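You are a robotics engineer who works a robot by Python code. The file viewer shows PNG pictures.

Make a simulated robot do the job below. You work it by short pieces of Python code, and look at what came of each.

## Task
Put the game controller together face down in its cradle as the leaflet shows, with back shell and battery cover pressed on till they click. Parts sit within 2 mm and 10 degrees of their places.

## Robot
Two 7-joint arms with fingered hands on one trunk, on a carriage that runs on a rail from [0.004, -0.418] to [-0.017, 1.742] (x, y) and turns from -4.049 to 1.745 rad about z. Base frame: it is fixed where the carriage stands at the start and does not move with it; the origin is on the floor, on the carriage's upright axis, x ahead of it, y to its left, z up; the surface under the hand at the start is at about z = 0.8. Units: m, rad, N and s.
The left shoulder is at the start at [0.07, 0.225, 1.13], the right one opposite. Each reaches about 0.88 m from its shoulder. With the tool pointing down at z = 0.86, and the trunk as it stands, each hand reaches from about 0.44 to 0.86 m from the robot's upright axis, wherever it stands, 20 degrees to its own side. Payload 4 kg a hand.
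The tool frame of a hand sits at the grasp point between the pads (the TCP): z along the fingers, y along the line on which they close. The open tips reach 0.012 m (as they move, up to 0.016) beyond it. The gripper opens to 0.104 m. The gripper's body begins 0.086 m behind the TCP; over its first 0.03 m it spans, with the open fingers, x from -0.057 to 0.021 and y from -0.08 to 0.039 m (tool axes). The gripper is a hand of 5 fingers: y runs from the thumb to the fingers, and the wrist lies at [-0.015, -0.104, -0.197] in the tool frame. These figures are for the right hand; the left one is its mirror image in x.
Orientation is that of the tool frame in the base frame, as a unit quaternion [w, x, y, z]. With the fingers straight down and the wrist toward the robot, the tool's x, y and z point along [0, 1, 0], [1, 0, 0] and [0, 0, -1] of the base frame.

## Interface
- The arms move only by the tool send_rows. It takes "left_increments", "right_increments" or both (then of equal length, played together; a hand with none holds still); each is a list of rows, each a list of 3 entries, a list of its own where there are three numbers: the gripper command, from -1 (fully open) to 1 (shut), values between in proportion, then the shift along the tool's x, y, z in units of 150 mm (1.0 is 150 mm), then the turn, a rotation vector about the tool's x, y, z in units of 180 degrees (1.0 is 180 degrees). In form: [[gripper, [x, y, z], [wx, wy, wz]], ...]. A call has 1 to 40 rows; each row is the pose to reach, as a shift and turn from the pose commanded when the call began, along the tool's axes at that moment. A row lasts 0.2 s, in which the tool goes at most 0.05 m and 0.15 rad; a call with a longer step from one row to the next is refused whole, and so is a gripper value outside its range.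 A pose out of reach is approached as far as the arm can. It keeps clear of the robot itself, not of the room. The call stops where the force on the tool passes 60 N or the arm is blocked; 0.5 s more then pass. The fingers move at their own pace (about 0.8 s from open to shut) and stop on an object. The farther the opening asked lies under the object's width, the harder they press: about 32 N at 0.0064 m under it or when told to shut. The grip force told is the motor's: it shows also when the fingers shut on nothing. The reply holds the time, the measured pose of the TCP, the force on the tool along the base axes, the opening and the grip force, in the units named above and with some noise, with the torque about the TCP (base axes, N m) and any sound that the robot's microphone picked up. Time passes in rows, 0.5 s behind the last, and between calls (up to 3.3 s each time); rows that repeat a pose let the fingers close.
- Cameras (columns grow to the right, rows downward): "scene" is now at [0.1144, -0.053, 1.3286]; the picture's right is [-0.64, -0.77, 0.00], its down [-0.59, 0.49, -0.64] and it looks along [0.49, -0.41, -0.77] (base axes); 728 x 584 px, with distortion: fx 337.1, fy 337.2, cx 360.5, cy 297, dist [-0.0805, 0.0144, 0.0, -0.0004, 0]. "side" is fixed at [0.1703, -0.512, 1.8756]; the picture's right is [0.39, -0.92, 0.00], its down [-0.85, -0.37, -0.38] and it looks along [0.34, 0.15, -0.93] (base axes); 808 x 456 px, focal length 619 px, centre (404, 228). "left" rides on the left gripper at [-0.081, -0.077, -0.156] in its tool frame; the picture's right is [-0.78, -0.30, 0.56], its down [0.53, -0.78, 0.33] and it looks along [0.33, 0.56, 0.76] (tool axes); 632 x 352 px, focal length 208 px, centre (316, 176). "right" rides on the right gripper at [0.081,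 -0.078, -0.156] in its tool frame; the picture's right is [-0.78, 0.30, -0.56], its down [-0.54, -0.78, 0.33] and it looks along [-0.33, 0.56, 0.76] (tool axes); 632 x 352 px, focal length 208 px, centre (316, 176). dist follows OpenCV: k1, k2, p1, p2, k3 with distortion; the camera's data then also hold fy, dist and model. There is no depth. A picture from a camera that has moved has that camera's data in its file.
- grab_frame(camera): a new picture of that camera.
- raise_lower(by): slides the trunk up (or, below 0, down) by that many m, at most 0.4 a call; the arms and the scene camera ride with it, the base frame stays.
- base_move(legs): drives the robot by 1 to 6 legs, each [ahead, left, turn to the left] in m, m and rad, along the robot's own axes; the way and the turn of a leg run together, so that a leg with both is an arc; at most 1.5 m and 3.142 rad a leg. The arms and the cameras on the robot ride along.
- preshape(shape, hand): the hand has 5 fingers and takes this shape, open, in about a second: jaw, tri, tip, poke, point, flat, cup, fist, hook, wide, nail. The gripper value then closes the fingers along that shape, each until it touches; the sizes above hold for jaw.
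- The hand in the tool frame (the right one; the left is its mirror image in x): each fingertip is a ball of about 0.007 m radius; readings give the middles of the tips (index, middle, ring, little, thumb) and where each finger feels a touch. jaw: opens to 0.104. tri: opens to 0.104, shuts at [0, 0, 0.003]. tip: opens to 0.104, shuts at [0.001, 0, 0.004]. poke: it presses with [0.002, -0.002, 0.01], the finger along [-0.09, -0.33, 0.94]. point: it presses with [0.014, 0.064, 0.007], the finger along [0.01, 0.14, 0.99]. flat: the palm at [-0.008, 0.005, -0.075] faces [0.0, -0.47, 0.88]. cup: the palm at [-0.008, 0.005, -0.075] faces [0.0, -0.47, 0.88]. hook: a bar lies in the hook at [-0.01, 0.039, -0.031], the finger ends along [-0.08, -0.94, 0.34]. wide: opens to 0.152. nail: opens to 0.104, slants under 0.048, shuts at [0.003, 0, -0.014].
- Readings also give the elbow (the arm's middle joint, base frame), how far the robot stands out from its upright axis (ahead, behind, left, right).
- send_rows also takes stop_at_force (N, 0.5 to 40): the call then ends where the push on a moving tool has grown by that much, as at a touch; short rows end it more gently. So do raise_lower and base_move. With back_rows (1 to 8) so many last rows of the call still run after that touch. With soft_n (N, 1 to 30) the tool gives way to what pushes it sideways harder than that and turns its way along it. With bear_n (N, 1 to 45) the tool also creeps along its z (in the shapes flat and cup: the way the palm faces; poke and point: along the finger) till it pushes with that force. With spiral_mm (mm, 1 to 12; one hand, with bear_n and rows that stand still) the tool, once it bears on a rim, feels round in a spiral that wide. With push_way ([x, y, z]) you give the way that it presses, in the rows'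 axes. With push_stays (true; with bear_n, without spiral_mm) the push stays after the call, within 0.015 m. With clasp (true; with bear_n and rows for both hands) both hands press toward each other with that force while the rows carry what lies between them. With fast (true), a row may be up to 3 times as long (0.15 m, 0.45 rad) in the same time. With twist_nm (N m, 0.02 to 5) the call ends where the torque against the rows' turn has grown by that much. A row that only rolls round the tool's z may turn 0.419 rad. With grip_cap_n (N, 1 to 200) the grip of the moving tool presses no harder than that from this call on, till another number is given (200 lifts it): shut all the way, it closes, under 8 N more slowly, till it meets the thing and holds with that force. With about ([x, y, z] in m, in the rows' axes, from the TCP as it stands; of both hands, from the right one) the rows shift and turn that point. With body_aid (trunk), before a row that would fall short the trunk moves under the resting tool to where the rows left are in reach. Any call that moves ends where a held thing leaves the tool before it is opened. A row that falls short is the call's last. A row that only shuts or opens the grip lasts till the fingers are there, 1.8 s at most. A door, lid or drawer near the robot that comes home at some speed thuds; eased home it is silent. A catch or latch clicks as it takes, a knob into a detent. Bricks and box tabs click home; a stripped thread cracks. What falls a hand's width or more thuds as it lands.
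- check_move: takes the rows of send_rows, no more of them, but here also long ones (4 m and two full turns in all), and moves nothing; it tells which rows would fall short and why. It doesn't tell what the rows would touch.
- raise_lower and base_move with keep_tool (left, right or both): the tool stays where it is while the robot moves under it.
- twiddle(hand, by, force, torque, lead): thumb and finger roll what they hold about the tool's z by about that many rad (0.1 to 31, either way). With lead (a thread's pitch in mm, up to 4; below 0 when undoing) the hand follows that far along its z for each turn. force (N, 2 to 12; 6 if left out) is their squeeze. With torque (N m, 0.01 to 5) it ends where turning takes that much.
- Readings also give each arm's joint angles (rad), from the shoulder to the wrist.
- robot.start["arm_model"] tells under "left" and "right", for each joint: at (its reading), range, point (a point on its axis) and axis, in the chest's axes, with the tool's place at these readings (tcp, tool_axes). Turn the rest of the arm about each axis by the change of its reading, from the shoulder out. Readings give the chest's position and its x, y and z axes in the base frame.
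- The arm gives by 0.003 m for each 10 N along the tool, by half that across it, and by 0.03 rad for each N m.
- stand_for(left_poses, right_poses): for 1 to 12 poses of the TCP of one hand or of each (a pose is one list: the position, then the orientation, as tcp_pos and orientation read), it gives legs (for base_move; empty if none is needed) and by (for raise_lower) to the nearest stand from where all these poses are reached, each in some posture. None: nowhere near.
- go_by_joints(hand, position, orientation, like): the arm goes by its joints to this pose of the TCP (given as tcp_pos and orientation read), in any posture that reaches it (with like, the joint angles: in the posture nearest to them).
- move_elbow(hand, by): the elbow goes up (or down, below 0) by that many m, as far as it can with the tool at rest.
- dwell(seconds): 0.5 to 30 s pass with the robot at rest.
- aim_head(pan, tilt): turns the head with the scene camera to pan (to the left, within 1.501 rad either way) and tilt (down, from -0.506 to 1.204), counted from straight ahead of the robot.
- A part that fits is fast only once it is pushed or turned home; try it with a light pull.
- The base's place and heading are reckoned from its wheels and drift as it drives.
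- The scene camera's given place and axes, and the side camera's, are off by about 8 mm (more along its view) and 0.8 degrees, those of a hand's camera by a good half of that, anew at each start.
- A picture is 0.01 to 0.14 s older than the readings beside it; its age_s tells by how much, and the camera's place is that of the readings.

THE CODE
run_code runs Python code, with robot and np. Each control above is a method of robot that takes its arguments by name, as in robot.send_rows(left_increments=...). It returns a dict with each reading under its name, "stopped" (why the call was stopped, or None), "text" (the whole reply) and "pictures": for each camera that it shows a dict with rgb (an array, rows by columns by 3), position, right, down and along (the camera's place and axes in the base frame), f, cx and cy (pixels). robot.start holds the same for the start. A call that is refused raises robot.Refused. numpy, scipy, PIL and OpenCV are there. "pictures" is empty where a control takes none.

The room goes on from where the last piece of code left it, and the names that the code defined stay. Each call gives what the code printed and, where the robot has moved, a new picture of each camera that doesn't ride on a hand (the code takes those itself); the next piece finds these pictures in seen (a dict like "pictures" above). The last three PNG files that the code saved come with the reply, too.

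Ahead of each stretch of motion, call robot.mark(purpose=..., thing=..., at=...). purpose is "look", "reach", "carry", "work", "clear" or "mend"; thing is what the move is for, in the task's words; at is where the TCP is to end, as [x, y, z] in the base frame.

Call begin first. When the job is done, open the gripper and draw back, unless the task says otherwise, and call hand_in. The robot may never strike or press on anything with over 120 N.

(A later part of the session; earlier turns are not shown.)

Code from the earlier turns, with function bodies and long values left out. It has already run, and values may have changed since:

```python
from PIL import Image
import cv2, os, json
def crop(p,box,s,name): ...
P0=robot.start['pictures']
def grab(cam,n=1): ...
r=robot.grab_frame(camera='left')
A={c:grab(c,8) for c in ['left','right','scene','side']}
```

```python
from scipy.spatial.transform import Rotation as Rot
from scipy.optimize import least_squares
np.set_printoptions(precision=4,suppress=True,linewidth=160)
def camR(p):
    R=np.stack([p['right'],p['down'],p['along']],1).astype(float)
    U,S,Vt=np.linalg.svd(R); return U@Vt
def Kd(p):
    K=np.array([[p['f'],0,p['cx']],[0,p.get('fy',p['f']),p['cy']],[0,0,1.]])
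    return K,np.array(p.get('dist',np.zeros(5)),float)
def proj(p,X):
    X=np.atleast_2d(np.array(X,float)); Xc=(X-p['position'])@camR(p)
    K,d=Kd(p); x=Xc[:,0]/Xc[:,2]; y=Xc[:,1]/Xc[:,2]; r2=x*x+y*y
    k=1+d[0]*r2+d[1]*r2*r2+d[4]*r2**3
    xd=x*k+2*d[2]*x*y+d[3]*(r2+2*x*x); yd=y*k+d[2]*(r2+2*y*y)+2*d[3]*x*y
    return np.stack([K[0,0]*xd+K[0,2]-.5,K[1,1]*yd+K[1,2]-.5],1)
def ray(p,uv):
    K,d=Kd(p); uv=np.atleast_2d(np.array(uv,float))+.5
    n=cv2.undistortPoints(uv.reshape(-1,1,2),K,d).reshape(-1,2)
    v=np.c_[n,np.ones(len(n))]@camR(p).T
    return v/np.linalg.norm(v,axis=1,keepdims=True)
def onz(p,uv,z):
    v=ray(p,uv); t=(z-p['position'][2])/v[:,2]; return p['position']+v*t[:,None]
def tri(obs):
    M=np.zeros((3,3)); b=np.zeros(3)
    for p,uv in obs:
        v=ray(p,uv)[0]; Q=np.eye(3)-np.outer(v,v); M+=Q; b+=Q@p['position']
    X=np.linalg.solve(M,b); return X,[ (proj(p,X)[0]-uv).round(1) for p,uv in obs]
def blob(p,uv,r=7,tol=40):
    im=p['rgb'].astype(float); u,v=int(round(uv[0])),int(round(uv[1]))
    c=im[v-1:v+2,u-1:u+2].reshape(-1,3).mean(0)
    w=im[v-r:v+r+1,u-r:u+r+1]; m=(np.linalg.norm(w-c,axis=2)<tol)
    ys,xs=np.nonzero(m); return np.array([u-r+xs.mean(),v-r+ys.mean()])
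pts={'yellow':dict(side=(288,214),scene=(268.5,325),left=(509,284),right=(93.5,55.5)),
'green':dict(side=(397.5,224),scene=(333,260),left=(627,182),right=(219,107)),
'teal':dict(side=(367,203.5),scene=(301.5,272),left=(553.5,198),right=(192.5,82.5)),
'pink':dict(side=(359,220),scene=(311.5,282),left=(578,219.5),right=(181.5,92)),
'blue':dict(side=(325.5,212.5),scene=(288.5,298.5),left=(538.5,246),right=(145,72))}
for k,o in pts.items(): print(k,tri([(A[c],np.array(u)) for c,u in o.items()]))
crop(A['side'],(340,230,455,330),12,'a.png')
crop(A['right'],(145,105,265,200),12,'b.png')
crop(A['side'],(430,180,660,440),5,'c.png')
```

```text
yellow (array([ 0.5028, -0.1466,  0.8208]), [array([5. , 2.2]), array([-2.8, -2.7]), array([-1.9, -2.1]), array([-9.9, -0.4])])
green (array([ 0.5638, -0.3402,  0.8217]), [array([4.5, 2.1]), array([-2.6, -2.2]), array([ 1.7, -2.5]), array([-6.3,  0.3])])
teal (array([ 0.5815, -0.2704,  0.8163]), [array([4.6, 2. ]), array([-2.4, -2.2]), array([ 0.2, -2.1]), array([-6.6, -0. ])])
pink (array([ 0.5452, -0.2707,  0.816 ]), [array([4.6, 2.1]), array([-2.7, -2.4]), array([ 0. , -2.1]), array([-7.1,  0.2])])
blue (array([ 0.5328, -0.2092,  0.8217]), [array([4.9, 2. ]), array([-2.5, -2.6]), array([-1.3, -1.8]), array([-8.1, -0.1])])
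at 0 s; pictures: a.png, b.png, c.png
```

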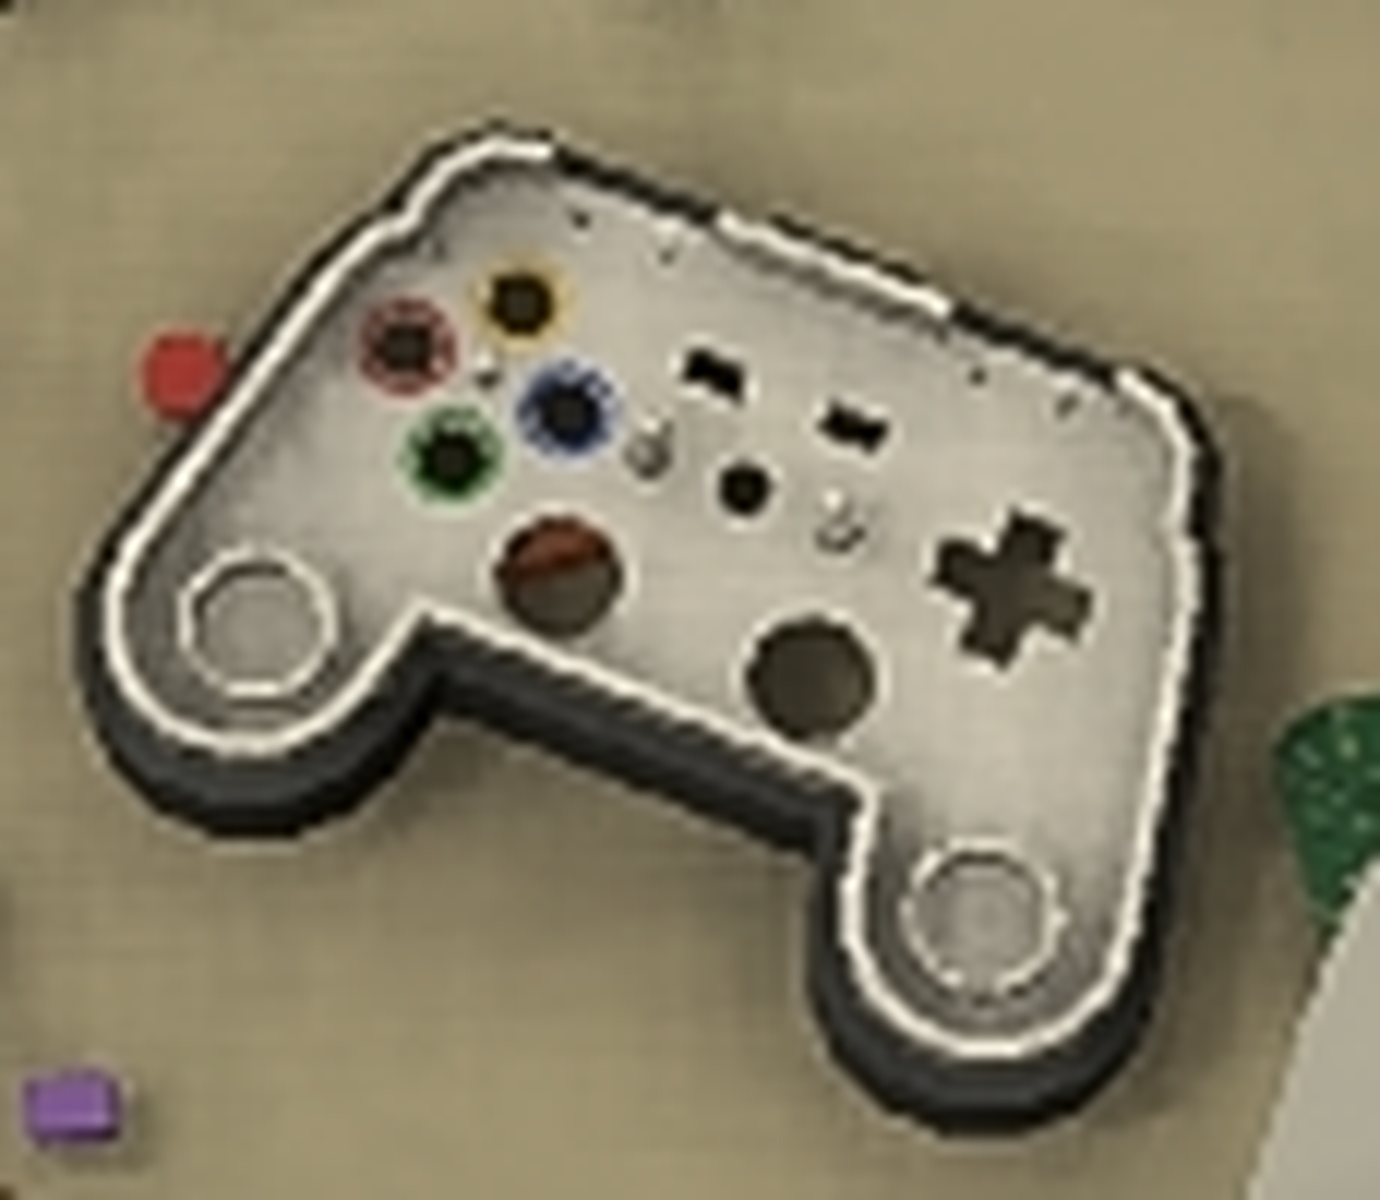

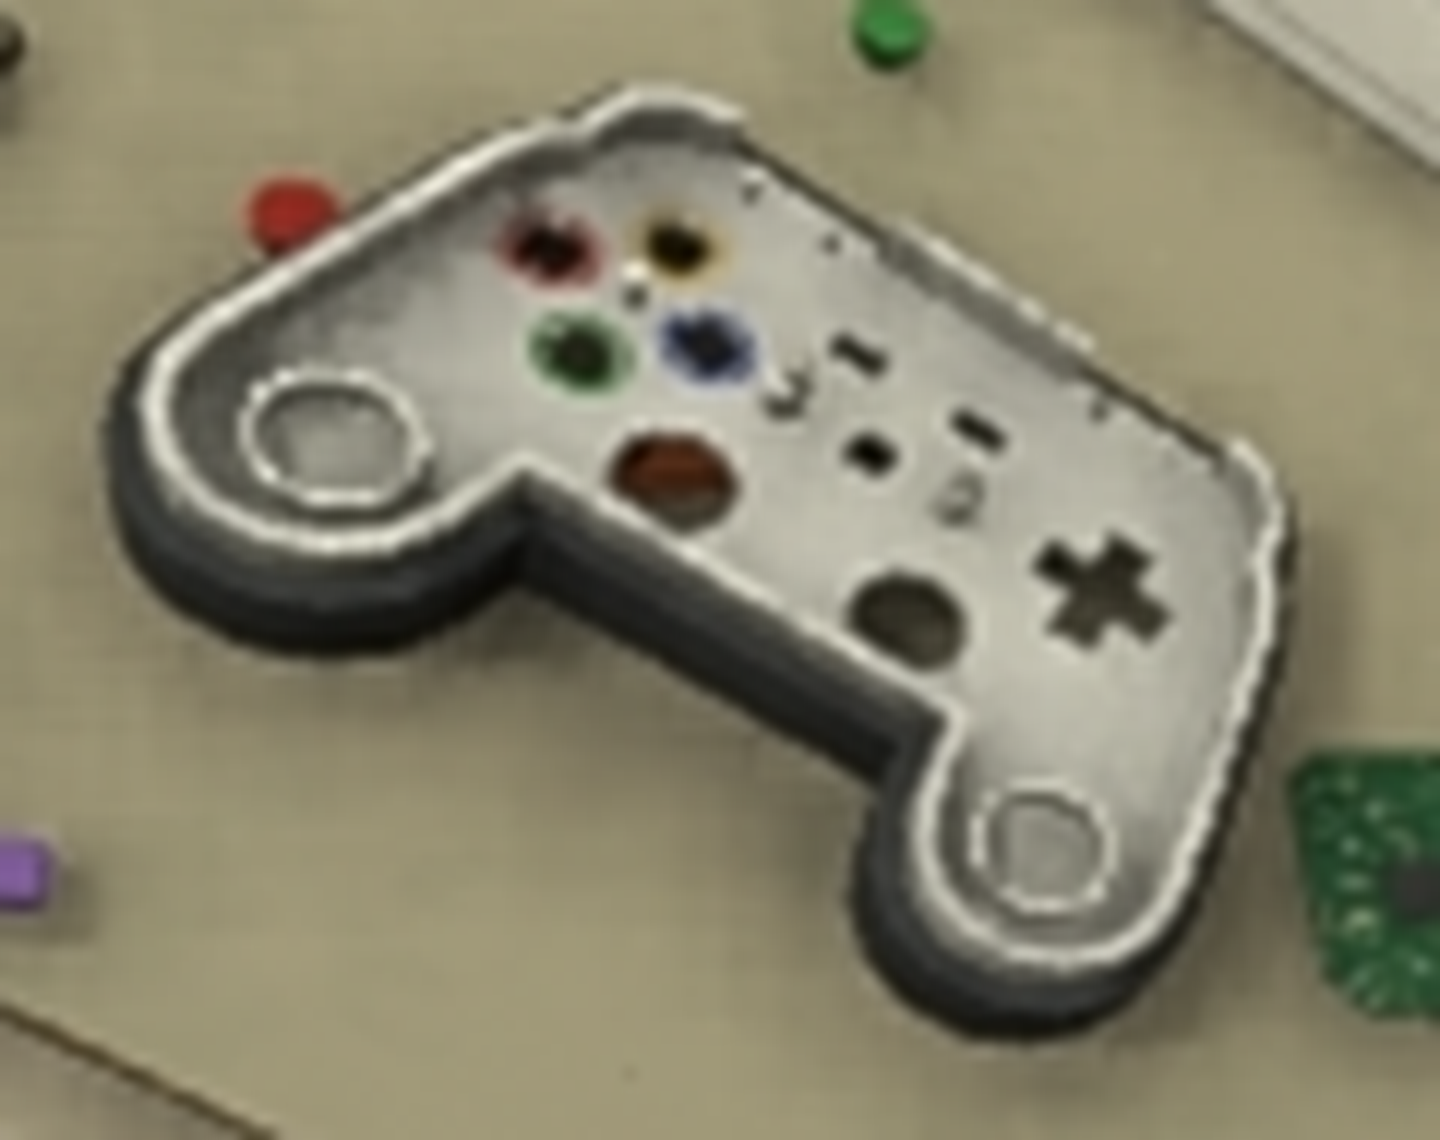

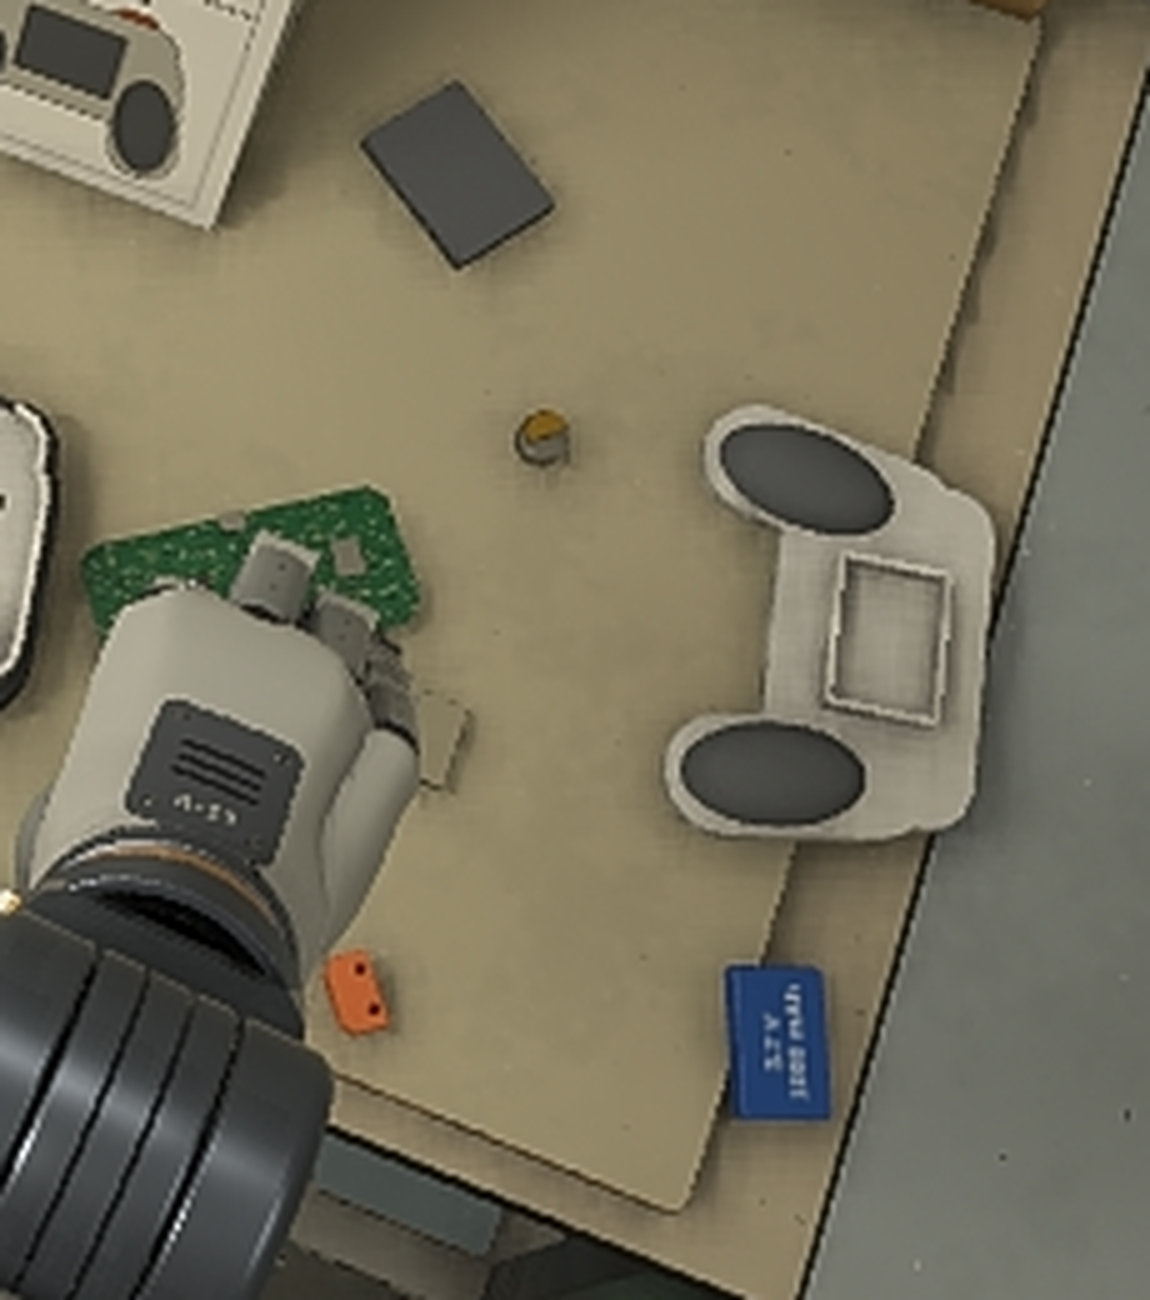

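```python
pts={'yellow':dict(side=(288,214),scene=(268.5,325),left=(509,284),right=(93.5,55.5)),
'green':dict(side=(397.5,224),scene=(333,260),left=(627,182),right=(219,107)),
'teal':dict(side=(367,203.5),scene=(301.5,272),left=(553.5,198),right=(192.5,82.5)),
'pink':dict(side=(359,220),scene=(311.5,282),left=(578,219.5),right=(181.5,92)),
'blue':dict(side=(325.5,212.5),scene=(288.5,298.5),left=(538.5,246),right=(145,72))}
def S(x,y,x0,y0,s): return (x0+x/s-.5,y0+y/s-.5)
sa=lambda x,y:S(x,y,340,230,12); rb=lambda x,y:S(x,y,145,105,12); sc=lambda x,y:S(x,y,300,150,6)
sb=lambda x,y:S(x,y,180,170,5); sd=lambda x,y:S(x,y,430,180,5); R24=lambda x,y:S(x,y,0,0,2.4); cc=lambda x,y:S(x,y,95,85,5); aa=lambda x,y:S(x,y,260,0,5)
pts={'yellow':dict(side=sb(540,219),scene=(268.3,325),left=R24(1222,681),right=R24(225,132)),
'green':dict(side=sb(1088,271),scene=sc(201,659),right=R24(526,256)),
'teal':dict(side=sb(937,167),scene=cc(1034,937),left=R24(1329,476),right=R24(462,198)),
'pink':dict(side=sb(897,251),scene=sc(70,791),left=R24(1388,527),right=R24(436,220)),
'blue':dict(side=sb(729,212),scene=cc(968,1067),left=R24(1292,590),right=R24(349,172)),
'red':dict(side=sa(184,375),scene=sc(275,872),right=rb(293,213)),
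'hY':dict(side=sa(521,303),scene=sc(323,745),right=rb(678,246)),
'hR':dict(side=sa(407,346),scene=sc(319,785),right=rb(551,251)),
'hG':dict(side=sa(453,459),scene=sc(373,788),right=rb(581,353)),
'hB':dict(side=sa(568,411),scene=sc(377,747),right=rb(708,346)),
'hHome':dict(side=sa(744,489),scene=sc(443,711),right=rb(871,453)),
'hD':dict(side=sa(1012,590),scene=sc(530,655),right=rb(1101,591)),
'hS1':dict(side=sa(559,575),scene=sc(443,776),right=rb(674,479)),
'hS2':dict(side=sa(811,679),scene=sc(530,720),right=rb(907,620)),
'dpad':dict(side=sb(713,418),scene=sc(146,983),left=R24(1504,712),right=R24(313,253)),
'stick1':dict(side=sb(737,684),scene=sc(457,1058),right=R24(292,377)),
'stick2':dict(side=sb(450,603),right=R24(73,289)),
'purple1':dict(side=sb(830,759),scene=sc(571,1027),right=R24(345,424)),
'orange':dict(side=sd(357,992),scene=sc(1088,606),right=R24(692,579)),
'lfBR':dict(side=aa(1062,1130),scene=cc(1337,708),right=R24(668,304)),
'lfBL':dict(side=aa(46,742),scene=cc(507,1155),left=R24(983,579)),
'lfTR':dict(side=aa(1321,397),scene=cc(1108,39),right=R24(864,25)),
'lfTL':dict(scene=cc(37,381),left=R24(743,297)),
'cov1':dict(side=sd(360,145),scene=sc(354,292),right=R24(713,294)),
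'cov2':dict(side=sd(456,81),scene=sc(493,284),right=R24(742,288)),
'matNR':dict(side=sd(682,1212),scene=sc(1313,530)),
}
cams=['side','scene','left','right']; names=list(pts)
def adj(p,d):
    q=dict(p); R=Rot.from_rotvec(d[3:]).as_matrix()@camR(p)
    q['position']=p['position']+d[:3]; q['right'],q['down'],q['along']=R.T; return q
X0=np.array([tri([(A[c],np.array(u)) for c,u in pts[k].items()])[0] for k in names])
sig={'side':(.006,.010),'scene':(.006,.010),'left':(.003,.005),'right':(.003,.005)}
def res(x):
    D=x[:24].reshape(4,6); X=x[24:].reshape(-1,3); out=[]
    for i,c in enumerate(cams):
        q=adj(A[c],D[i]); out+=list(D[i,:3]/sig[c][0])+list(D[i,3:]/sig[c][1])
        for j,k in enumerate(names):
            if c in pts[k]: out+=list((proj(q,X[j])[0]-pts[k][c])/.35)
    return np.array(out)
s=least_squares(res,np.r_[np.zeros(24),X0.ravel()],loss='soft_l1')
D=s.x[:24].reshape(4,6); X=s.x[24:].reshape(-1,3); print(D, np.sqrt(np.mean(s.fun**2)))
B={c:adj(A[c],D[i]) for i,c in enumerate(cams)}
for k,x in zip(names,X): print(k,x)
def ortho(p,x0,x1,y0,y1,z,res=0.0005,name=None,grid=0.05,interp=cv2.INTER_CUBIC):
    xs=np.arange(x1,x0,-res); ys=np.arange(y1,y0,-res)
    G=np.stack(np.meshgrid(xs,ys,indexing='ij'),-1).reshape(-1,2)
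    uv=proj(p,np.c_[G,np.full(len(G),z)]).reshape(len(xs),len(ys),2).astype(np.float32)
    im=cv2.remap(p['rgb'],uv[...,0],uv[...,1],interp)
    if grid:
        for x in np.arange(np.ceil(x0/grid)*grid,x1,grid):
            r=int(round((x1-x)/res)); cv2.line(im,(0,r),(12,r),(255,255,0),1); cv2.putText(im,'%.3f'%x,(14,r+4),0,.4,(255,255,0),1)
            for y in np.arange(np.ceil(y0/grid)*grid,y1,grid):
                c=int(round((y1-y)/res)); cv2.drawMarker(im,(c,r),(0,255,255),cv2.MARKER_CROSS,5,1)
        for y in np.arange(np.ceil(y0/grid)*grid,y1,grid):
            c=int(round((y1-y)/res)); cv2.line(im,(c,0),(c,12),(255,255,0),1); cv2.putText(im,'%.3f'%y,(c-22,24),0,.4,(255,255,0),1)
    if name: Image.fromarray(im).save(name)
    return im
ortho(B['side'],0.30,0.78,-0.82,0.0,0.81,0.0005,'a.png');
```

```text
[[-0.0018 -0.0001 -0.0003 -0.0138 -0.0009 -0.0007]
 [ 0.0075 -0.0015 -0.0024 -0.0004  0.003   0.0013]
 [ 0.0019 -0.0005  0.0034 -0.0009 -0.0036  0.0006]
 [-0.0038  0.0009 -0.002   0.0014  0.0143  0.0026]] 5.002928974735429
yellow [ 0.5036 -0.1491  0.8141]
green [ 0.5654 -0.3445  0.8153]
teal [ 0.5844 -0.2737  0.807 ]
pink [ 0.5473 -0.2741  0.8082]
blue [ 0.5347 -0.212   0.8142]
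red [ 0.4683 -0.303   0.8169]
hY [ 0.4966 -0.3464  0.8246]
hR [ 0.4833 -0.3337  0.8247]
hG [ 0.4703 -0.3469  0.8249]
hB [ 0.4837 -0.3598  0.8251]
hHome [ 0.483  -0.3887  0.8247]
hD [ 0.4844 -0.4309  0.8245]
hS1 [ 0.4601 -0.3688  0.8245]
hS2 [ 0.4602 -0.409   0.8249]
dpad [ 0.4569 -0.2436  0.8188]
stick1 [ 0.3702 -0.2958  0.8264]
stick2 [ 0.357  -0.1915  0.8277]
purple1 [ 0.3609 -0.3348  0.8178]
orange [ 0.3773 -0.6156  0.8182]
lfBR [ 0.621  -0.4722  0.8077]
lfBL [ 0.614  -0.0513  0.8106]
lfTR [ 0.7699 -0.4685  1.0718]
lfTL [ 0.766  -0.0479  1.0705]
cov1 [ 0.6704 -0.5108  0.8185]
cov2 [ 0.7071 -0.5364  0.818 ]
matNR [ 0.355  -0.7409  0.804 ]
at 0 s; pictures: a.png
```

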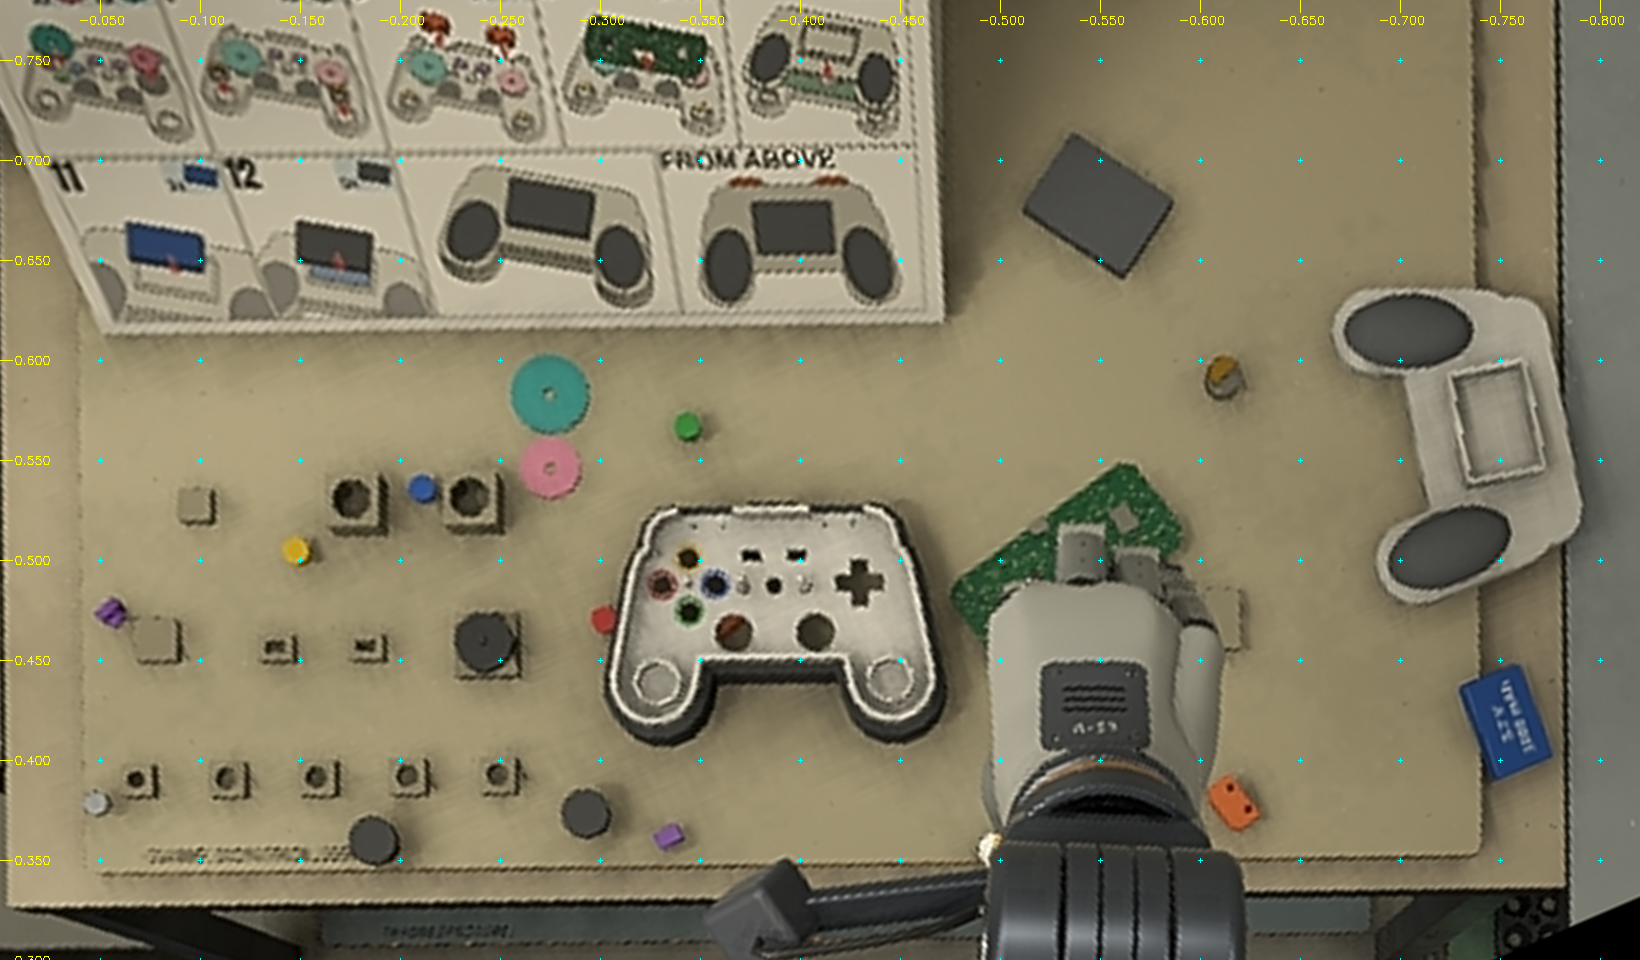

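```python
for j,k in enumerate(names):
    print(k,{c:(proj(B[c],X[j])[0]-pts[k][c]).round(1) for c in pts[k]})
def montage(items,name,size=400,cols=4):
    ims=[]
    for p,c,r in items:
        im=p['rgb'] if isinstance(p,dict) else p
        s=size/(2*r); M=np.array([[s,0,size/2-.5-s*c[0]],[0,s,size/2-.5-s*c[1]]])
        ims.append(cv2.warpAffine(im,M,(size,size),flags=cv2.INTER_CUBIC))
    while len(ims)%cols: ims.append(np.zeros_like(ims[0]))
    out=np.vstack([np.hstack(ims[i:i+cols]) for i in range(0,len(ims),cols)]); Image.fromarray(out).save(name); return out
it=[]
for Xp in [(0.474,-0.055,0.81),(0.361,-0.335,0.812),(0.378,-0.047,0.81)]:
    for c in cams: it.append((A[c],proj(B[c],Xp)[0],14))
montage(it,'a.png');
```

```text
yellow {'side': array([-0. ,  0.1]), 'scene': array([-0.3, -0.2]), 'left': array([ 0. , -0.2]), 'right': array([-0.2,  0.3])}
green {'side': array([0.1, 0. ]), 'scene': array([-0. , -0.1]), 'right': array([-0.1,  0. ])}
teal {'side': array([-0.1,  0.1]), 'scene': array([-0.1,  0.1]), 'left': array([ 0.1, -0.1]), 'right': array([ 0.2, -0.1])}
pink {'side': array([-0.2, -0.2]), 'scene': array([-0.1,  0.2]), 'left': array([ 0.1, -0.1]), 'right': array([0.1, 0.2])}
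blue {'side': array([ 0.1, -0.2]), 'scene': array([0. , 0.1]), 'left': array([ 0., -0.]), 'right': array([-0.1,  0. ])}
red {'side': array([-0.2, -0. ]), 'scene': array([-0.1, -0.1]), 'right': array([0.1, 0.2])}
hY {'side': array([ 0.1, -0. ]), 'scene': array([0.1, 0.1]), 'right': array([-0.1, -0.1])}
hR {'side': array([0.1, 0.2]), 'scene': array([-0. ,  0.1]), 'right': array([ 0. , -0.2])}
hG {'side': array([ 0. , -0.1]), 'scene': array([0.2, 0.1]), 'right': array([-0. , -0.1])}
hB {'side': array([ 0.1, -0. ]), 'scene': array([0.2, 0.1]), 'right': array([-0. , -0.2])}
hHome {'side': array([0.2, 0. ]), 'scene': array([0.1, 0. ]), 'right': array([-0.1, -0.1])}
hD {'side': array([ 0.1, -0. ]), 'scene': array([0.1, 0.1]), 'right': array([-0. , -0.1])}
hS1 {'side': array([ 0.1, -0. ]), 'scene': array([0.1, 0. ]), 'right': array([-0.1, -0.1])}
hS2 {'side': array([ 0.1, -0.1]), 'scene': array([0.2, 0.1]), 'right': array([-0. , -0.1])}
dpad {'side': array([-0.1,  0.3]), 'scene': array([ 0.1, -0.3]), 'left': array([-0.1,  0.1]), 'right': array([ 0. , -0.1])}
stick1 {'side': array([-0.1,  0.3]), 'scene': array([-0.2, -0.1]), 'right': array([0.1, 0. ])}
stick2 {'side': array([ 0., -0.]), 'right': array([-0.,  0.])}
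purple1 {'side': array([-0.3,  0.1]), 'scene': array([-0.2, -0.2]), 'right': array([0.1, 0.2])}
orange {'side': array([-0. , -0.1]), 'scene': array([0. , 0.1]), 'right': array([0.1, 0.1])}
lfBR {'side': array([ 0. , -0.3]), 'scene': array([ 0.1, -0.3]), 'right': array([-1.6,  0.9])}
lfBL {'side': array([ 0.2, -0.1]), 'scene': array([ 0.2, -0.1]), 'left': array([-0.4,  0.4])}
lfTR {'side': array([-0.1,  0. ]), 'scene': array([-0.2, -0.2]), 'right': array([0.1, 0.2])}
lfTL {'scene': array([-0., -0.]), 'left': array([ 0., -0.])}
cov1 {'side': array([-0.1, -0.3]), 'scene': array([2.8, 8.6]), 'right': array([ 0.5, -0.1])}
cov2 {'side': array([0.1, 1.2]), 'scene': array([-21.8,  -0.1]), 'right': array([ 0.1, -0.1])}
matNR {'side': array([-0. ,  0.1]), 'scene': array([-0.1, -0.1])}
at 0 s; pictures: a.png
```

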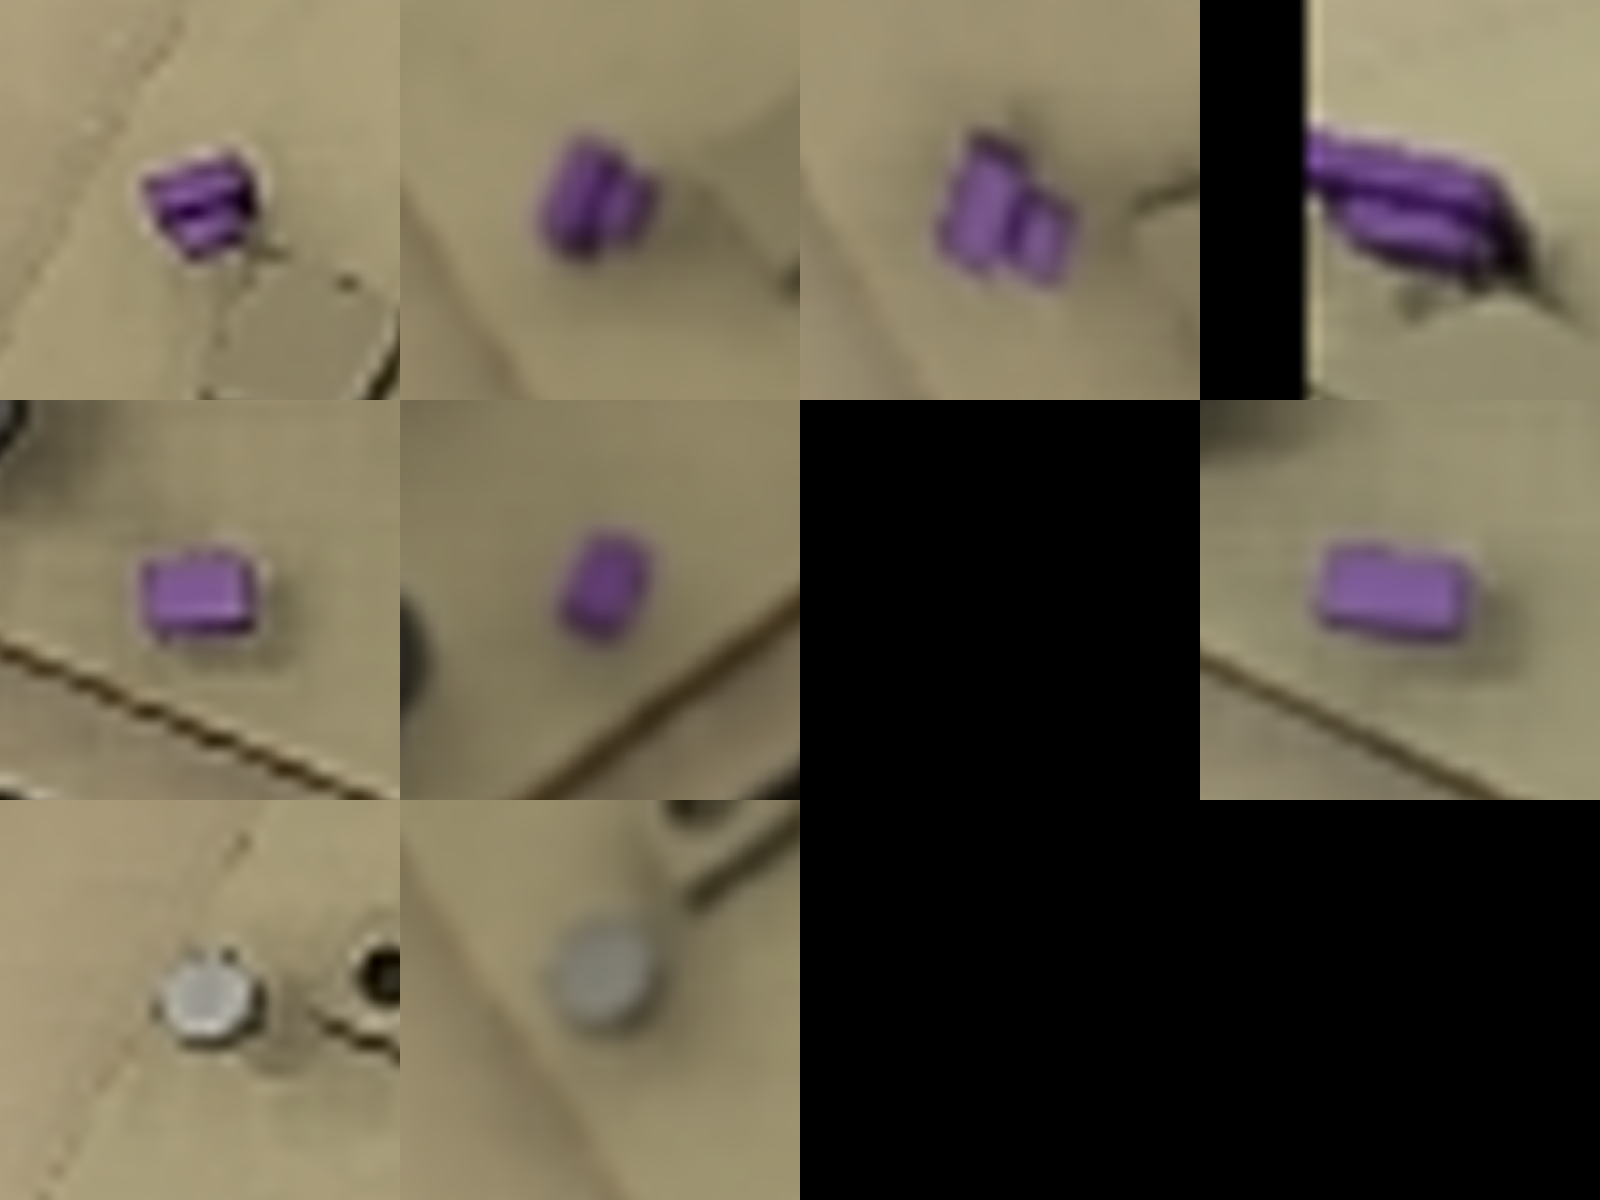

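```python
AM=robot.start['arm_model']
def q2R(q): q=np.array(q,float); return Rot.from_quat([q[1],q[2],q[3],q[0]]).as_matrix()
def R2q(R):
    q=Rot.from_matrix(R).as_quat(); return [float(q[3]),float(q[0]),float(q[1]),float(q[2])]
def rodr(a,t):
    K=np.array([[0,-a[2],a[1]],[a[2],0,-a[0]],[-a[1],a[0],0]]); return np.eye(3)+np.sin(t)*K+(1-np.cos(t))*K@K
def fk(h,q,full=False):
    m=AM[h]; R=np.eye(3); t=np.zeros(3); P=[];AX=[]
    for i in range(7):
        a=np.array(m['axis'][i]); a/=np.linalg.norm(a); p=np.array(m['point'][i])
        P.append(R@p+t); AX.append(R@a)
        Ri=rodr(a,q[i]-m['at'][i]); t=t+R@(p-Ri@p); R=R@Ri
    tcp=R@np.array(m['tcp'])+t; Rt=R@np.array(m['tool_axes']).T
    return (tcp,Rt,np.array(P),np.array(AX)) if full else (tcp,Rt)
RD=np.array([[0,1,0],[1,0,0],[0,0,-1.]]).T
def Rdown(yaw=0,pitch=0,roll=0):
    # yaw about base z (deg), then pitch about tool x, roll about tool y
    return Rot.from_euler('z',yaw,degrees=True).as_matrix()@RD@Rot.from_euler('x',pitch,degrees=True).as_matrix()@Rot.from_euler('y',roll,degrees=True).as_matrix()
def ik(h,pos,R,chest,q0,it=80,w=0.03):
    m=AM[h]; lo,hi=np.array(m['range']).T; q=np.array(q0,float); pos=np.array(pos)-chest
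    for k in range(it):
        t,Rt,P,AX=fk(h,q,True)
        e=np.r_[pos-t,0.3*Rot.from_matrix(R@Rt.T).as_rotvec()]
        J=np.vstack([np.cross(AX,t-P).T,0.3*AX.T])
        Ji=J.T@np.linalg.inv(J@J.T+1e-4*np.eye(6))
        mid=(lo+hi)/2; g=-((q-mid)/((hi-lo)/2))**5
        dq=Ji@e+(np.eye(7)-Ji@J)@g*(w*10 if k<it-10 else 0)
        dq*=min(1,0.3/np.abs(dq).max()) if np.abs(dq).max()>0 else 1
        q=np.clip(q+dq,lo+.01,hi-.01)
    t,Rt,P,AX=fk(h,q,True)
    err=np.linalg.norm(np.r_[pos-t,0.3*Rot.from_matrix(R@Rt.T).as_rotvec()])
    return q,err,np.minimum(q-lo,hi-q),P+chest
st=robot.start
for h in ['left','right']:
    t,R,P,AX=fk(h,st[h+'_joint angles'],True); print(t+st['chest position'],P+st['chest position'])
for cz in [1.13,1.25,1.35]:
  for by in [-0.3,-0.39]:
    ch=np.array([0.004,by,cz]); print('chest',ch)
    for h,pos in [('left',(0.483,-0.39,0.83)),('right',(0.483,-0.39,0.83))]:
        s_=''
        for yaw in range(-120,121,30):
            q0=[0.6,0.6,-0.6,1.5,1.2,-1.0,0.] 
            q,e,mg,P=ik(h,pos,Rdown(yaw),ch,q0)
            s_+=' %d:%s'%(yaw,'%.2f'%mg.min() if e<1e-3 else 'X')
        print(h,s_)
```

```text
[ 0.6163 -0.0308  1.1069] [[ 0.0708  0.1567  1.1296]
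 [ 0.0708  0.2267  1.1296]
 [ 0.1724  0.2303  1.1215]
 [ 0.4111  0.2231  1.1154]
 [ 0.4566  0.1491  1.1732]
 [ 0.5122 -0.0154  1.3044]
 [ 0.5452 -0.0155  1.2603]]
[ 0.3447 -0.5201  1.0815] [[ 0.0708 -0.1533  1.1296]
 [ 0.0708 -0.2233  1.1296]
 [ 0.021  -0.305   1.1651]
 [-0.0776 -0.5042  1.2525]
 [ 0.0235 -0.5264  1.2666]
 [ 0.2406 -0.535   1.2788]
 [ 0.2736 -0.535   1.2348]]
chest [ 0.004 -0.3    1.13 ]
left  -120:0.59 -90:0.70 -60:0.71 -30:0.64 0:0.41 30:X 60:X 90:X 120:X
right  -120:X -90:X -60:0.01 -30:X 0:0.34 30:0.36 60:0.49 90:0.69 120:0.61
chest [ 0.004 -0.39   1.13 ]
left  -120:0.66 -90:0.76 -60:0.56 -30:0.46 0:0.42 30:0.07 60:X 90:X 120:X
right  -120:X -90:X -60:X -30:0.07 0:0.42 30:0.46 60:0.56 90:0.76 120:0.66
chest [ 0.004 -0.3    1.25 ]
left  -120:0.52 -90:0.64 -60:0.67 -30:0.61 0:0.44 30:0.20 60:X 90:X 120:X
right  -120:X -90:0.01 -60:0.18 -30:0.36 0:0.53 30:0.55 60:0.68 90:0.87 120:0.69
chest [ 0.004 -0.39   1.25 ]
left  -120:0.72 -90:0.86 -60:0.75 -30:0.65 0:0.47 30:0.28 60:0.09 90:X 120:X
right  -120:X -90:X -60:0.09 -30:0.28 0:0.47 30:0.65 60:0.75 90:0.86 120:0.72
chest [ 0.004 -0.3    1.35 ]
left  -120:0.40 -90:0.55 -60:0.60 -30:0.55 0:0.42 30:0.24 60:0.07 90:X 120:X
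right  -120:0.03 -90:0.14 -60:0.30 -30:0.52 0:0.78 30:0.81 60:0.93 90:0.92 120:0.73
chest [ 0.004 -0.39   1.35 ]
left  -120:0.63 -90:0.75 -60:0.79 -30:0.74 0:0.60 30:0.39 60:0.20 90:0.08 120:X
right  -120:X -90:0.08 -60:0.20 -30:0.39 0:0.60 30:0.74 60:0.79 90:0.75 120:0.63
at 0 s; pictures: none, as the robot has not moved
```

```python
LP={'red':(0.468,-0.303),'home':(0.378,-0.047),'pur1':(0.361,-0.335),'pur2':(0.474,-0.055),'st2':(0.357,-0.19),'teal':(0.584,-0.274),'shell':(0.483,-0.39)}
RP={'m1':(0.59,-0.61),'m2':(0.35,-0.5),'or':(0.377,-0.616),'back':(0.56,-0.74),'bat':(0.42,-0.755),'cov':(0.675,-0.55),'ring':(0.44,-0.33)}
for cz in [1.13,1.23,1.33]:
    ch=np.array([0.004,-0.39,cz]); print('chest',ch)
    for h,PP,sg in [('left',LP,-1),('right',RP,1)]:
        for k,pos in PP.items():
            s_=''
            for yaw in range(-60,121,30):
                q,e,mg,P=ik(h,(*pos,0.81),Rdown(sg*yaw),ch,[0.6,0.6,-0.6,1.5,1.2,-1.0,0.])
                s_+=' %4d:%4s'%(sg*yaw,'%.2f'%mg.min() if e<1e-3 else 'X')
            print(h,'%6s'%k,s_)
r=robot.stand_for(left_poses=[[0.361,-0.335,0.81]+R2q(Rdown(-60)),[0.483,-0.39,0.83]+R2q(Rdown(0)),[0.378,-0.047,0.81]+R2q(Rdown(-30)),[0.357,-0.19,0.81]+R2q(Rdown(-40))],
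  right_poses=[[0.35,-0.5,0.81]+R2q(Rdown(45)),[0.56,-0.74,0.81]+R2q(Rdown(-30)),[0.483,-0.39,0.83]+R2q(Rdown(0)),[0.42,-0.755,0.81]+R2q(Rdown(0))])
print(r['text'])
```

```text
chest [ 0.004 -0.39   1.13 ]
left    red    60:0.03   30:0.16    0:0.32  -30:0.34  -60:0.46  -90:0.66 -120:0.65
left   home    60:0.09   30:0.03    0:0.09  -30:0.23  -60:0.41  -90:0.58 -120:0.51
left   pur1    60:   X   30:0.12    0:0.09  -30:0.06  -60:0.14  -90:0.30 -120:0.48
left   pur2    60:0.23   30:0.31    0:0.34  -30:0.48  -60:0.68  -90:0.65 -120:0.43
left    st2    60:0.10   30:   X    0:   X  -30:   X  -60:0.13  -90:0.30 -120:0.45
left   teal    60:0.10   30:0.33    0:0.63  -30:0.73  -60:0.90  -90:0.74 -120:0.48
left  shell    60:   X   30:0.11    0:0.39  -30:0.49  -60:0.59  -90:0.78 -120:0.67
right     m1   -60:0.15  -30:0.45    0:0.66   30:0.76   60:0.89   90:0.65  120:0.39
right     m2   -60:0.02  -30:0.08    0:   X   30:   X   60:0.08   90:0.25  120:0.42
right     or   -60:0.12  -30:   X    0:   X   30:0.06   60:0.22   90:0.39  120:0.54
right   back   -60:0.32  -30:0.61    0:0.64   30:0.80   60:0.81   90:0.55  120:0.31
right    bat   -60:0.23  -30:0.17    0:0.23   30:0.38   60:0.58   90:0.67  120:0.45
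right    cov   -60:0.16  -30:0.48    0:0.77   30:0.95   60:0.86   90:0.59  120:   X
right   ring   -60:   X  -30:0.03    0:0.23   30:0.47   60:0.53   90:0.70  120:0.72
chest [ 0.004 -0.39   1.23 ]
left    red    60:0.17   30:0.36    0:0.49  -30:0.51  -60:0.63  -90:0.82 -120:0.70
left   home    60:0.29   30:0.24    0:0.28  -30:0.41  -60:0.58  -90:0.74 -120:0.61
left   pur1    60:0.11   30:0.31    0:0.28  -30:0.26  -60:0.33  -90:0.48 -120:0.65
left   pur2    60:0.31   30:0.48    0:0.51  -30:0.65  -60:0.84  -90:0.72 -120:0.51
left    st2    60:0.29   30:0.18    0:0.14  -30:0.20  -60:0.32  -90:0.48 -120:0.62
left   teal    60:0.23   30:0.40    0:0.74  -30:0.89  -60:0.97  -90:0.80 -120:0.53
left  shell    60:0.09   30:0.28    0:0.47  -30:0.65  -60:0.75  -90:0.86 -120:0.72
right     m1   -60:0.32  -30:0.52    0:0.82   30:0.92   60:0.98   90:0.71  120:0.45
right     m2   -60:0.18  -30:0.27    0:0.19   30:0.19   60:0.28   90:0.42  120:0.58
right     or   -60:0.31  -30:0.21    0:0.19   30:0.26   60:0.40   90:0.56  120:0.70
right   back   -60:0.33  -30:0.72    0:0.80   30:0.96   60:0.88   90:0.61  120:0.37
right    bat   -60:0.28  -30:0.36    0:0.41   30:0.55   60:0.74   90:0.75  120:0.54
right    cov   -60:0.38  -30:0.62    0:0.83   30:0.88   60:0.81   90:0.34  120:   X
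right   ring   -60:   X  -30:0.18    0:0.41   30:0.63   60:0.70   90:0.76  120:0.67
chest [ 0.004 -0.39   1.33 ]
left    red    60:0.29   30:0.51    0:0.75  -30:0.76  -60:0.88  -90:0.94 -120:0.75
left   home    60:0.56   30:0.51    0:0.56  -30:0.67  -60:0.83  -90:0.87 -120:0.67
left   pur1    60:0.23   30:0.45    0:0.56  -30:0.53  -60:0.60  -90:0.73 -120:0.86
left   pur2    60:0.57   30:0.74    0:0.77  -30:0.90  -60:1.07  -90:0.76 -120:0.55
left    st2    60:0.43   30:0.46    0:0.43  -30:0.48  -60:0.59  -90:0.73 -120:0.82
left   teal    60:0.39   30:0.59    0:0.76  -30:0.85  -60:0.84  -90:0.73 -120:0.20
left  shell    60:0.20   30:0.39    0:0.60  -30:0.74  -60:0.79  -90:0.75 -120:0.63
right     m1   -60:0.52  -30:0.76    0:0.93   30:1.00   60:0.94   90:0.71  120:   X
right     m2   -60:0.31  -30:0.55    0:0.47   30:0.47   60:0.55   90:0.68  120:0.83
right     or   -60:0.46  -30:0.49    0:0.47   30:0.53   60:0.66   90:0.81  120:0.78
right   back   -60:0.62  -30:0.92    0:1.05   30:1.18   60:0.94   90:0.61  120:   X
right    bat   -60:0.60  -30:0.62    0:0.67   30:0.81   60:0.99   90:0.78  120:0.59
right    cov   -60:0.39  -30:0.58    0:0.71   30:0.75   60:0.48   90:   X  120:   X
right   ring   -60:0.11  -30:0.28    0:0.48   30:0.63   60:0.70   90:0.68  120:0.57
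legs: [[0.0021, -0.2156, 0.0]]
by: 0.0
at 0 s; pictures: scene, side
```

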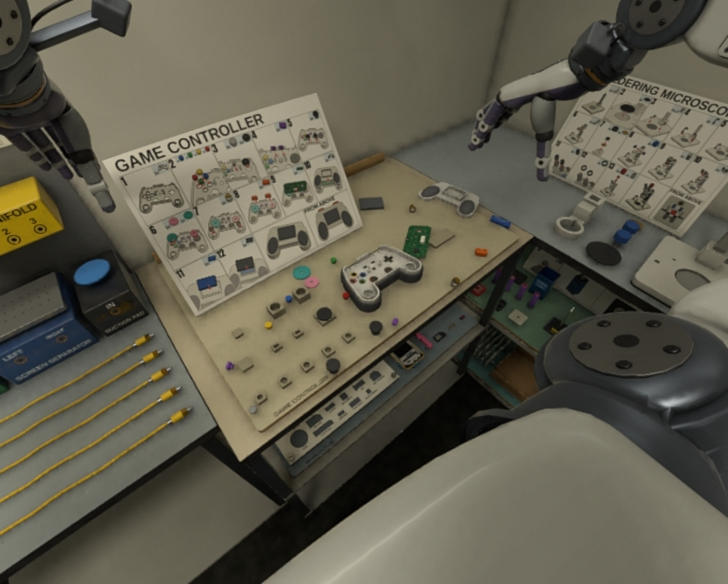

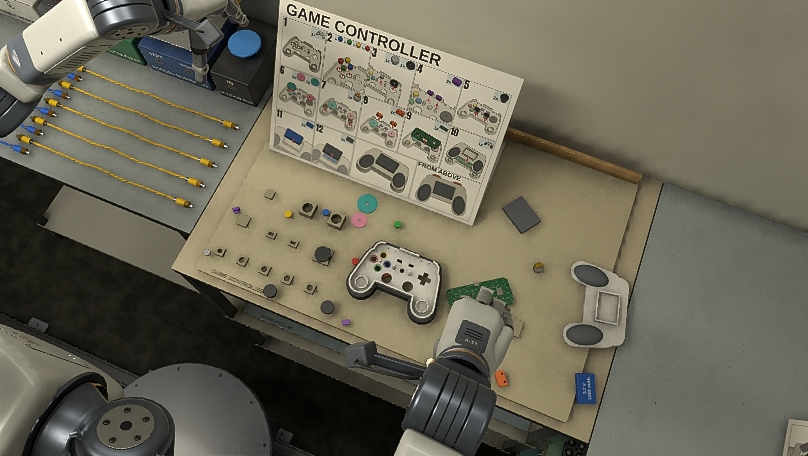

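```python
print(onz(B['scene'],[(549,170),(680,240),(570,228),(660,270),(603,253)],0.8))
print(onz(B['scene'],[(620,75),(727,110)],1.07))
print(onz(B['scene'],[(455,283)],0.815), onz(B['right'],[R24(557,543)],0.82))
crop(A['scene'],(450,0,728,330),4,'a.png');
```

```text
[[ 0.479  -1.1095  0.8   ]
 [ 0.0816 -1.0877  0.8   ]
 [ 0.2933 -0.8887  0.8   ]
 [ 0.0767 -0.9225  0.8   ]
 [ 0.1938 -0.8659  0.8   ]]
[[ 0.4343 -1.1899  1.07  ]
 [ 0.1825 -1.1719  1.07  ]]
[[ 0.352  -0.4971  0.815 ]] [[ 0.3532 -0.4974  0.82  ]]
at 0 s; pictures: a.png
```

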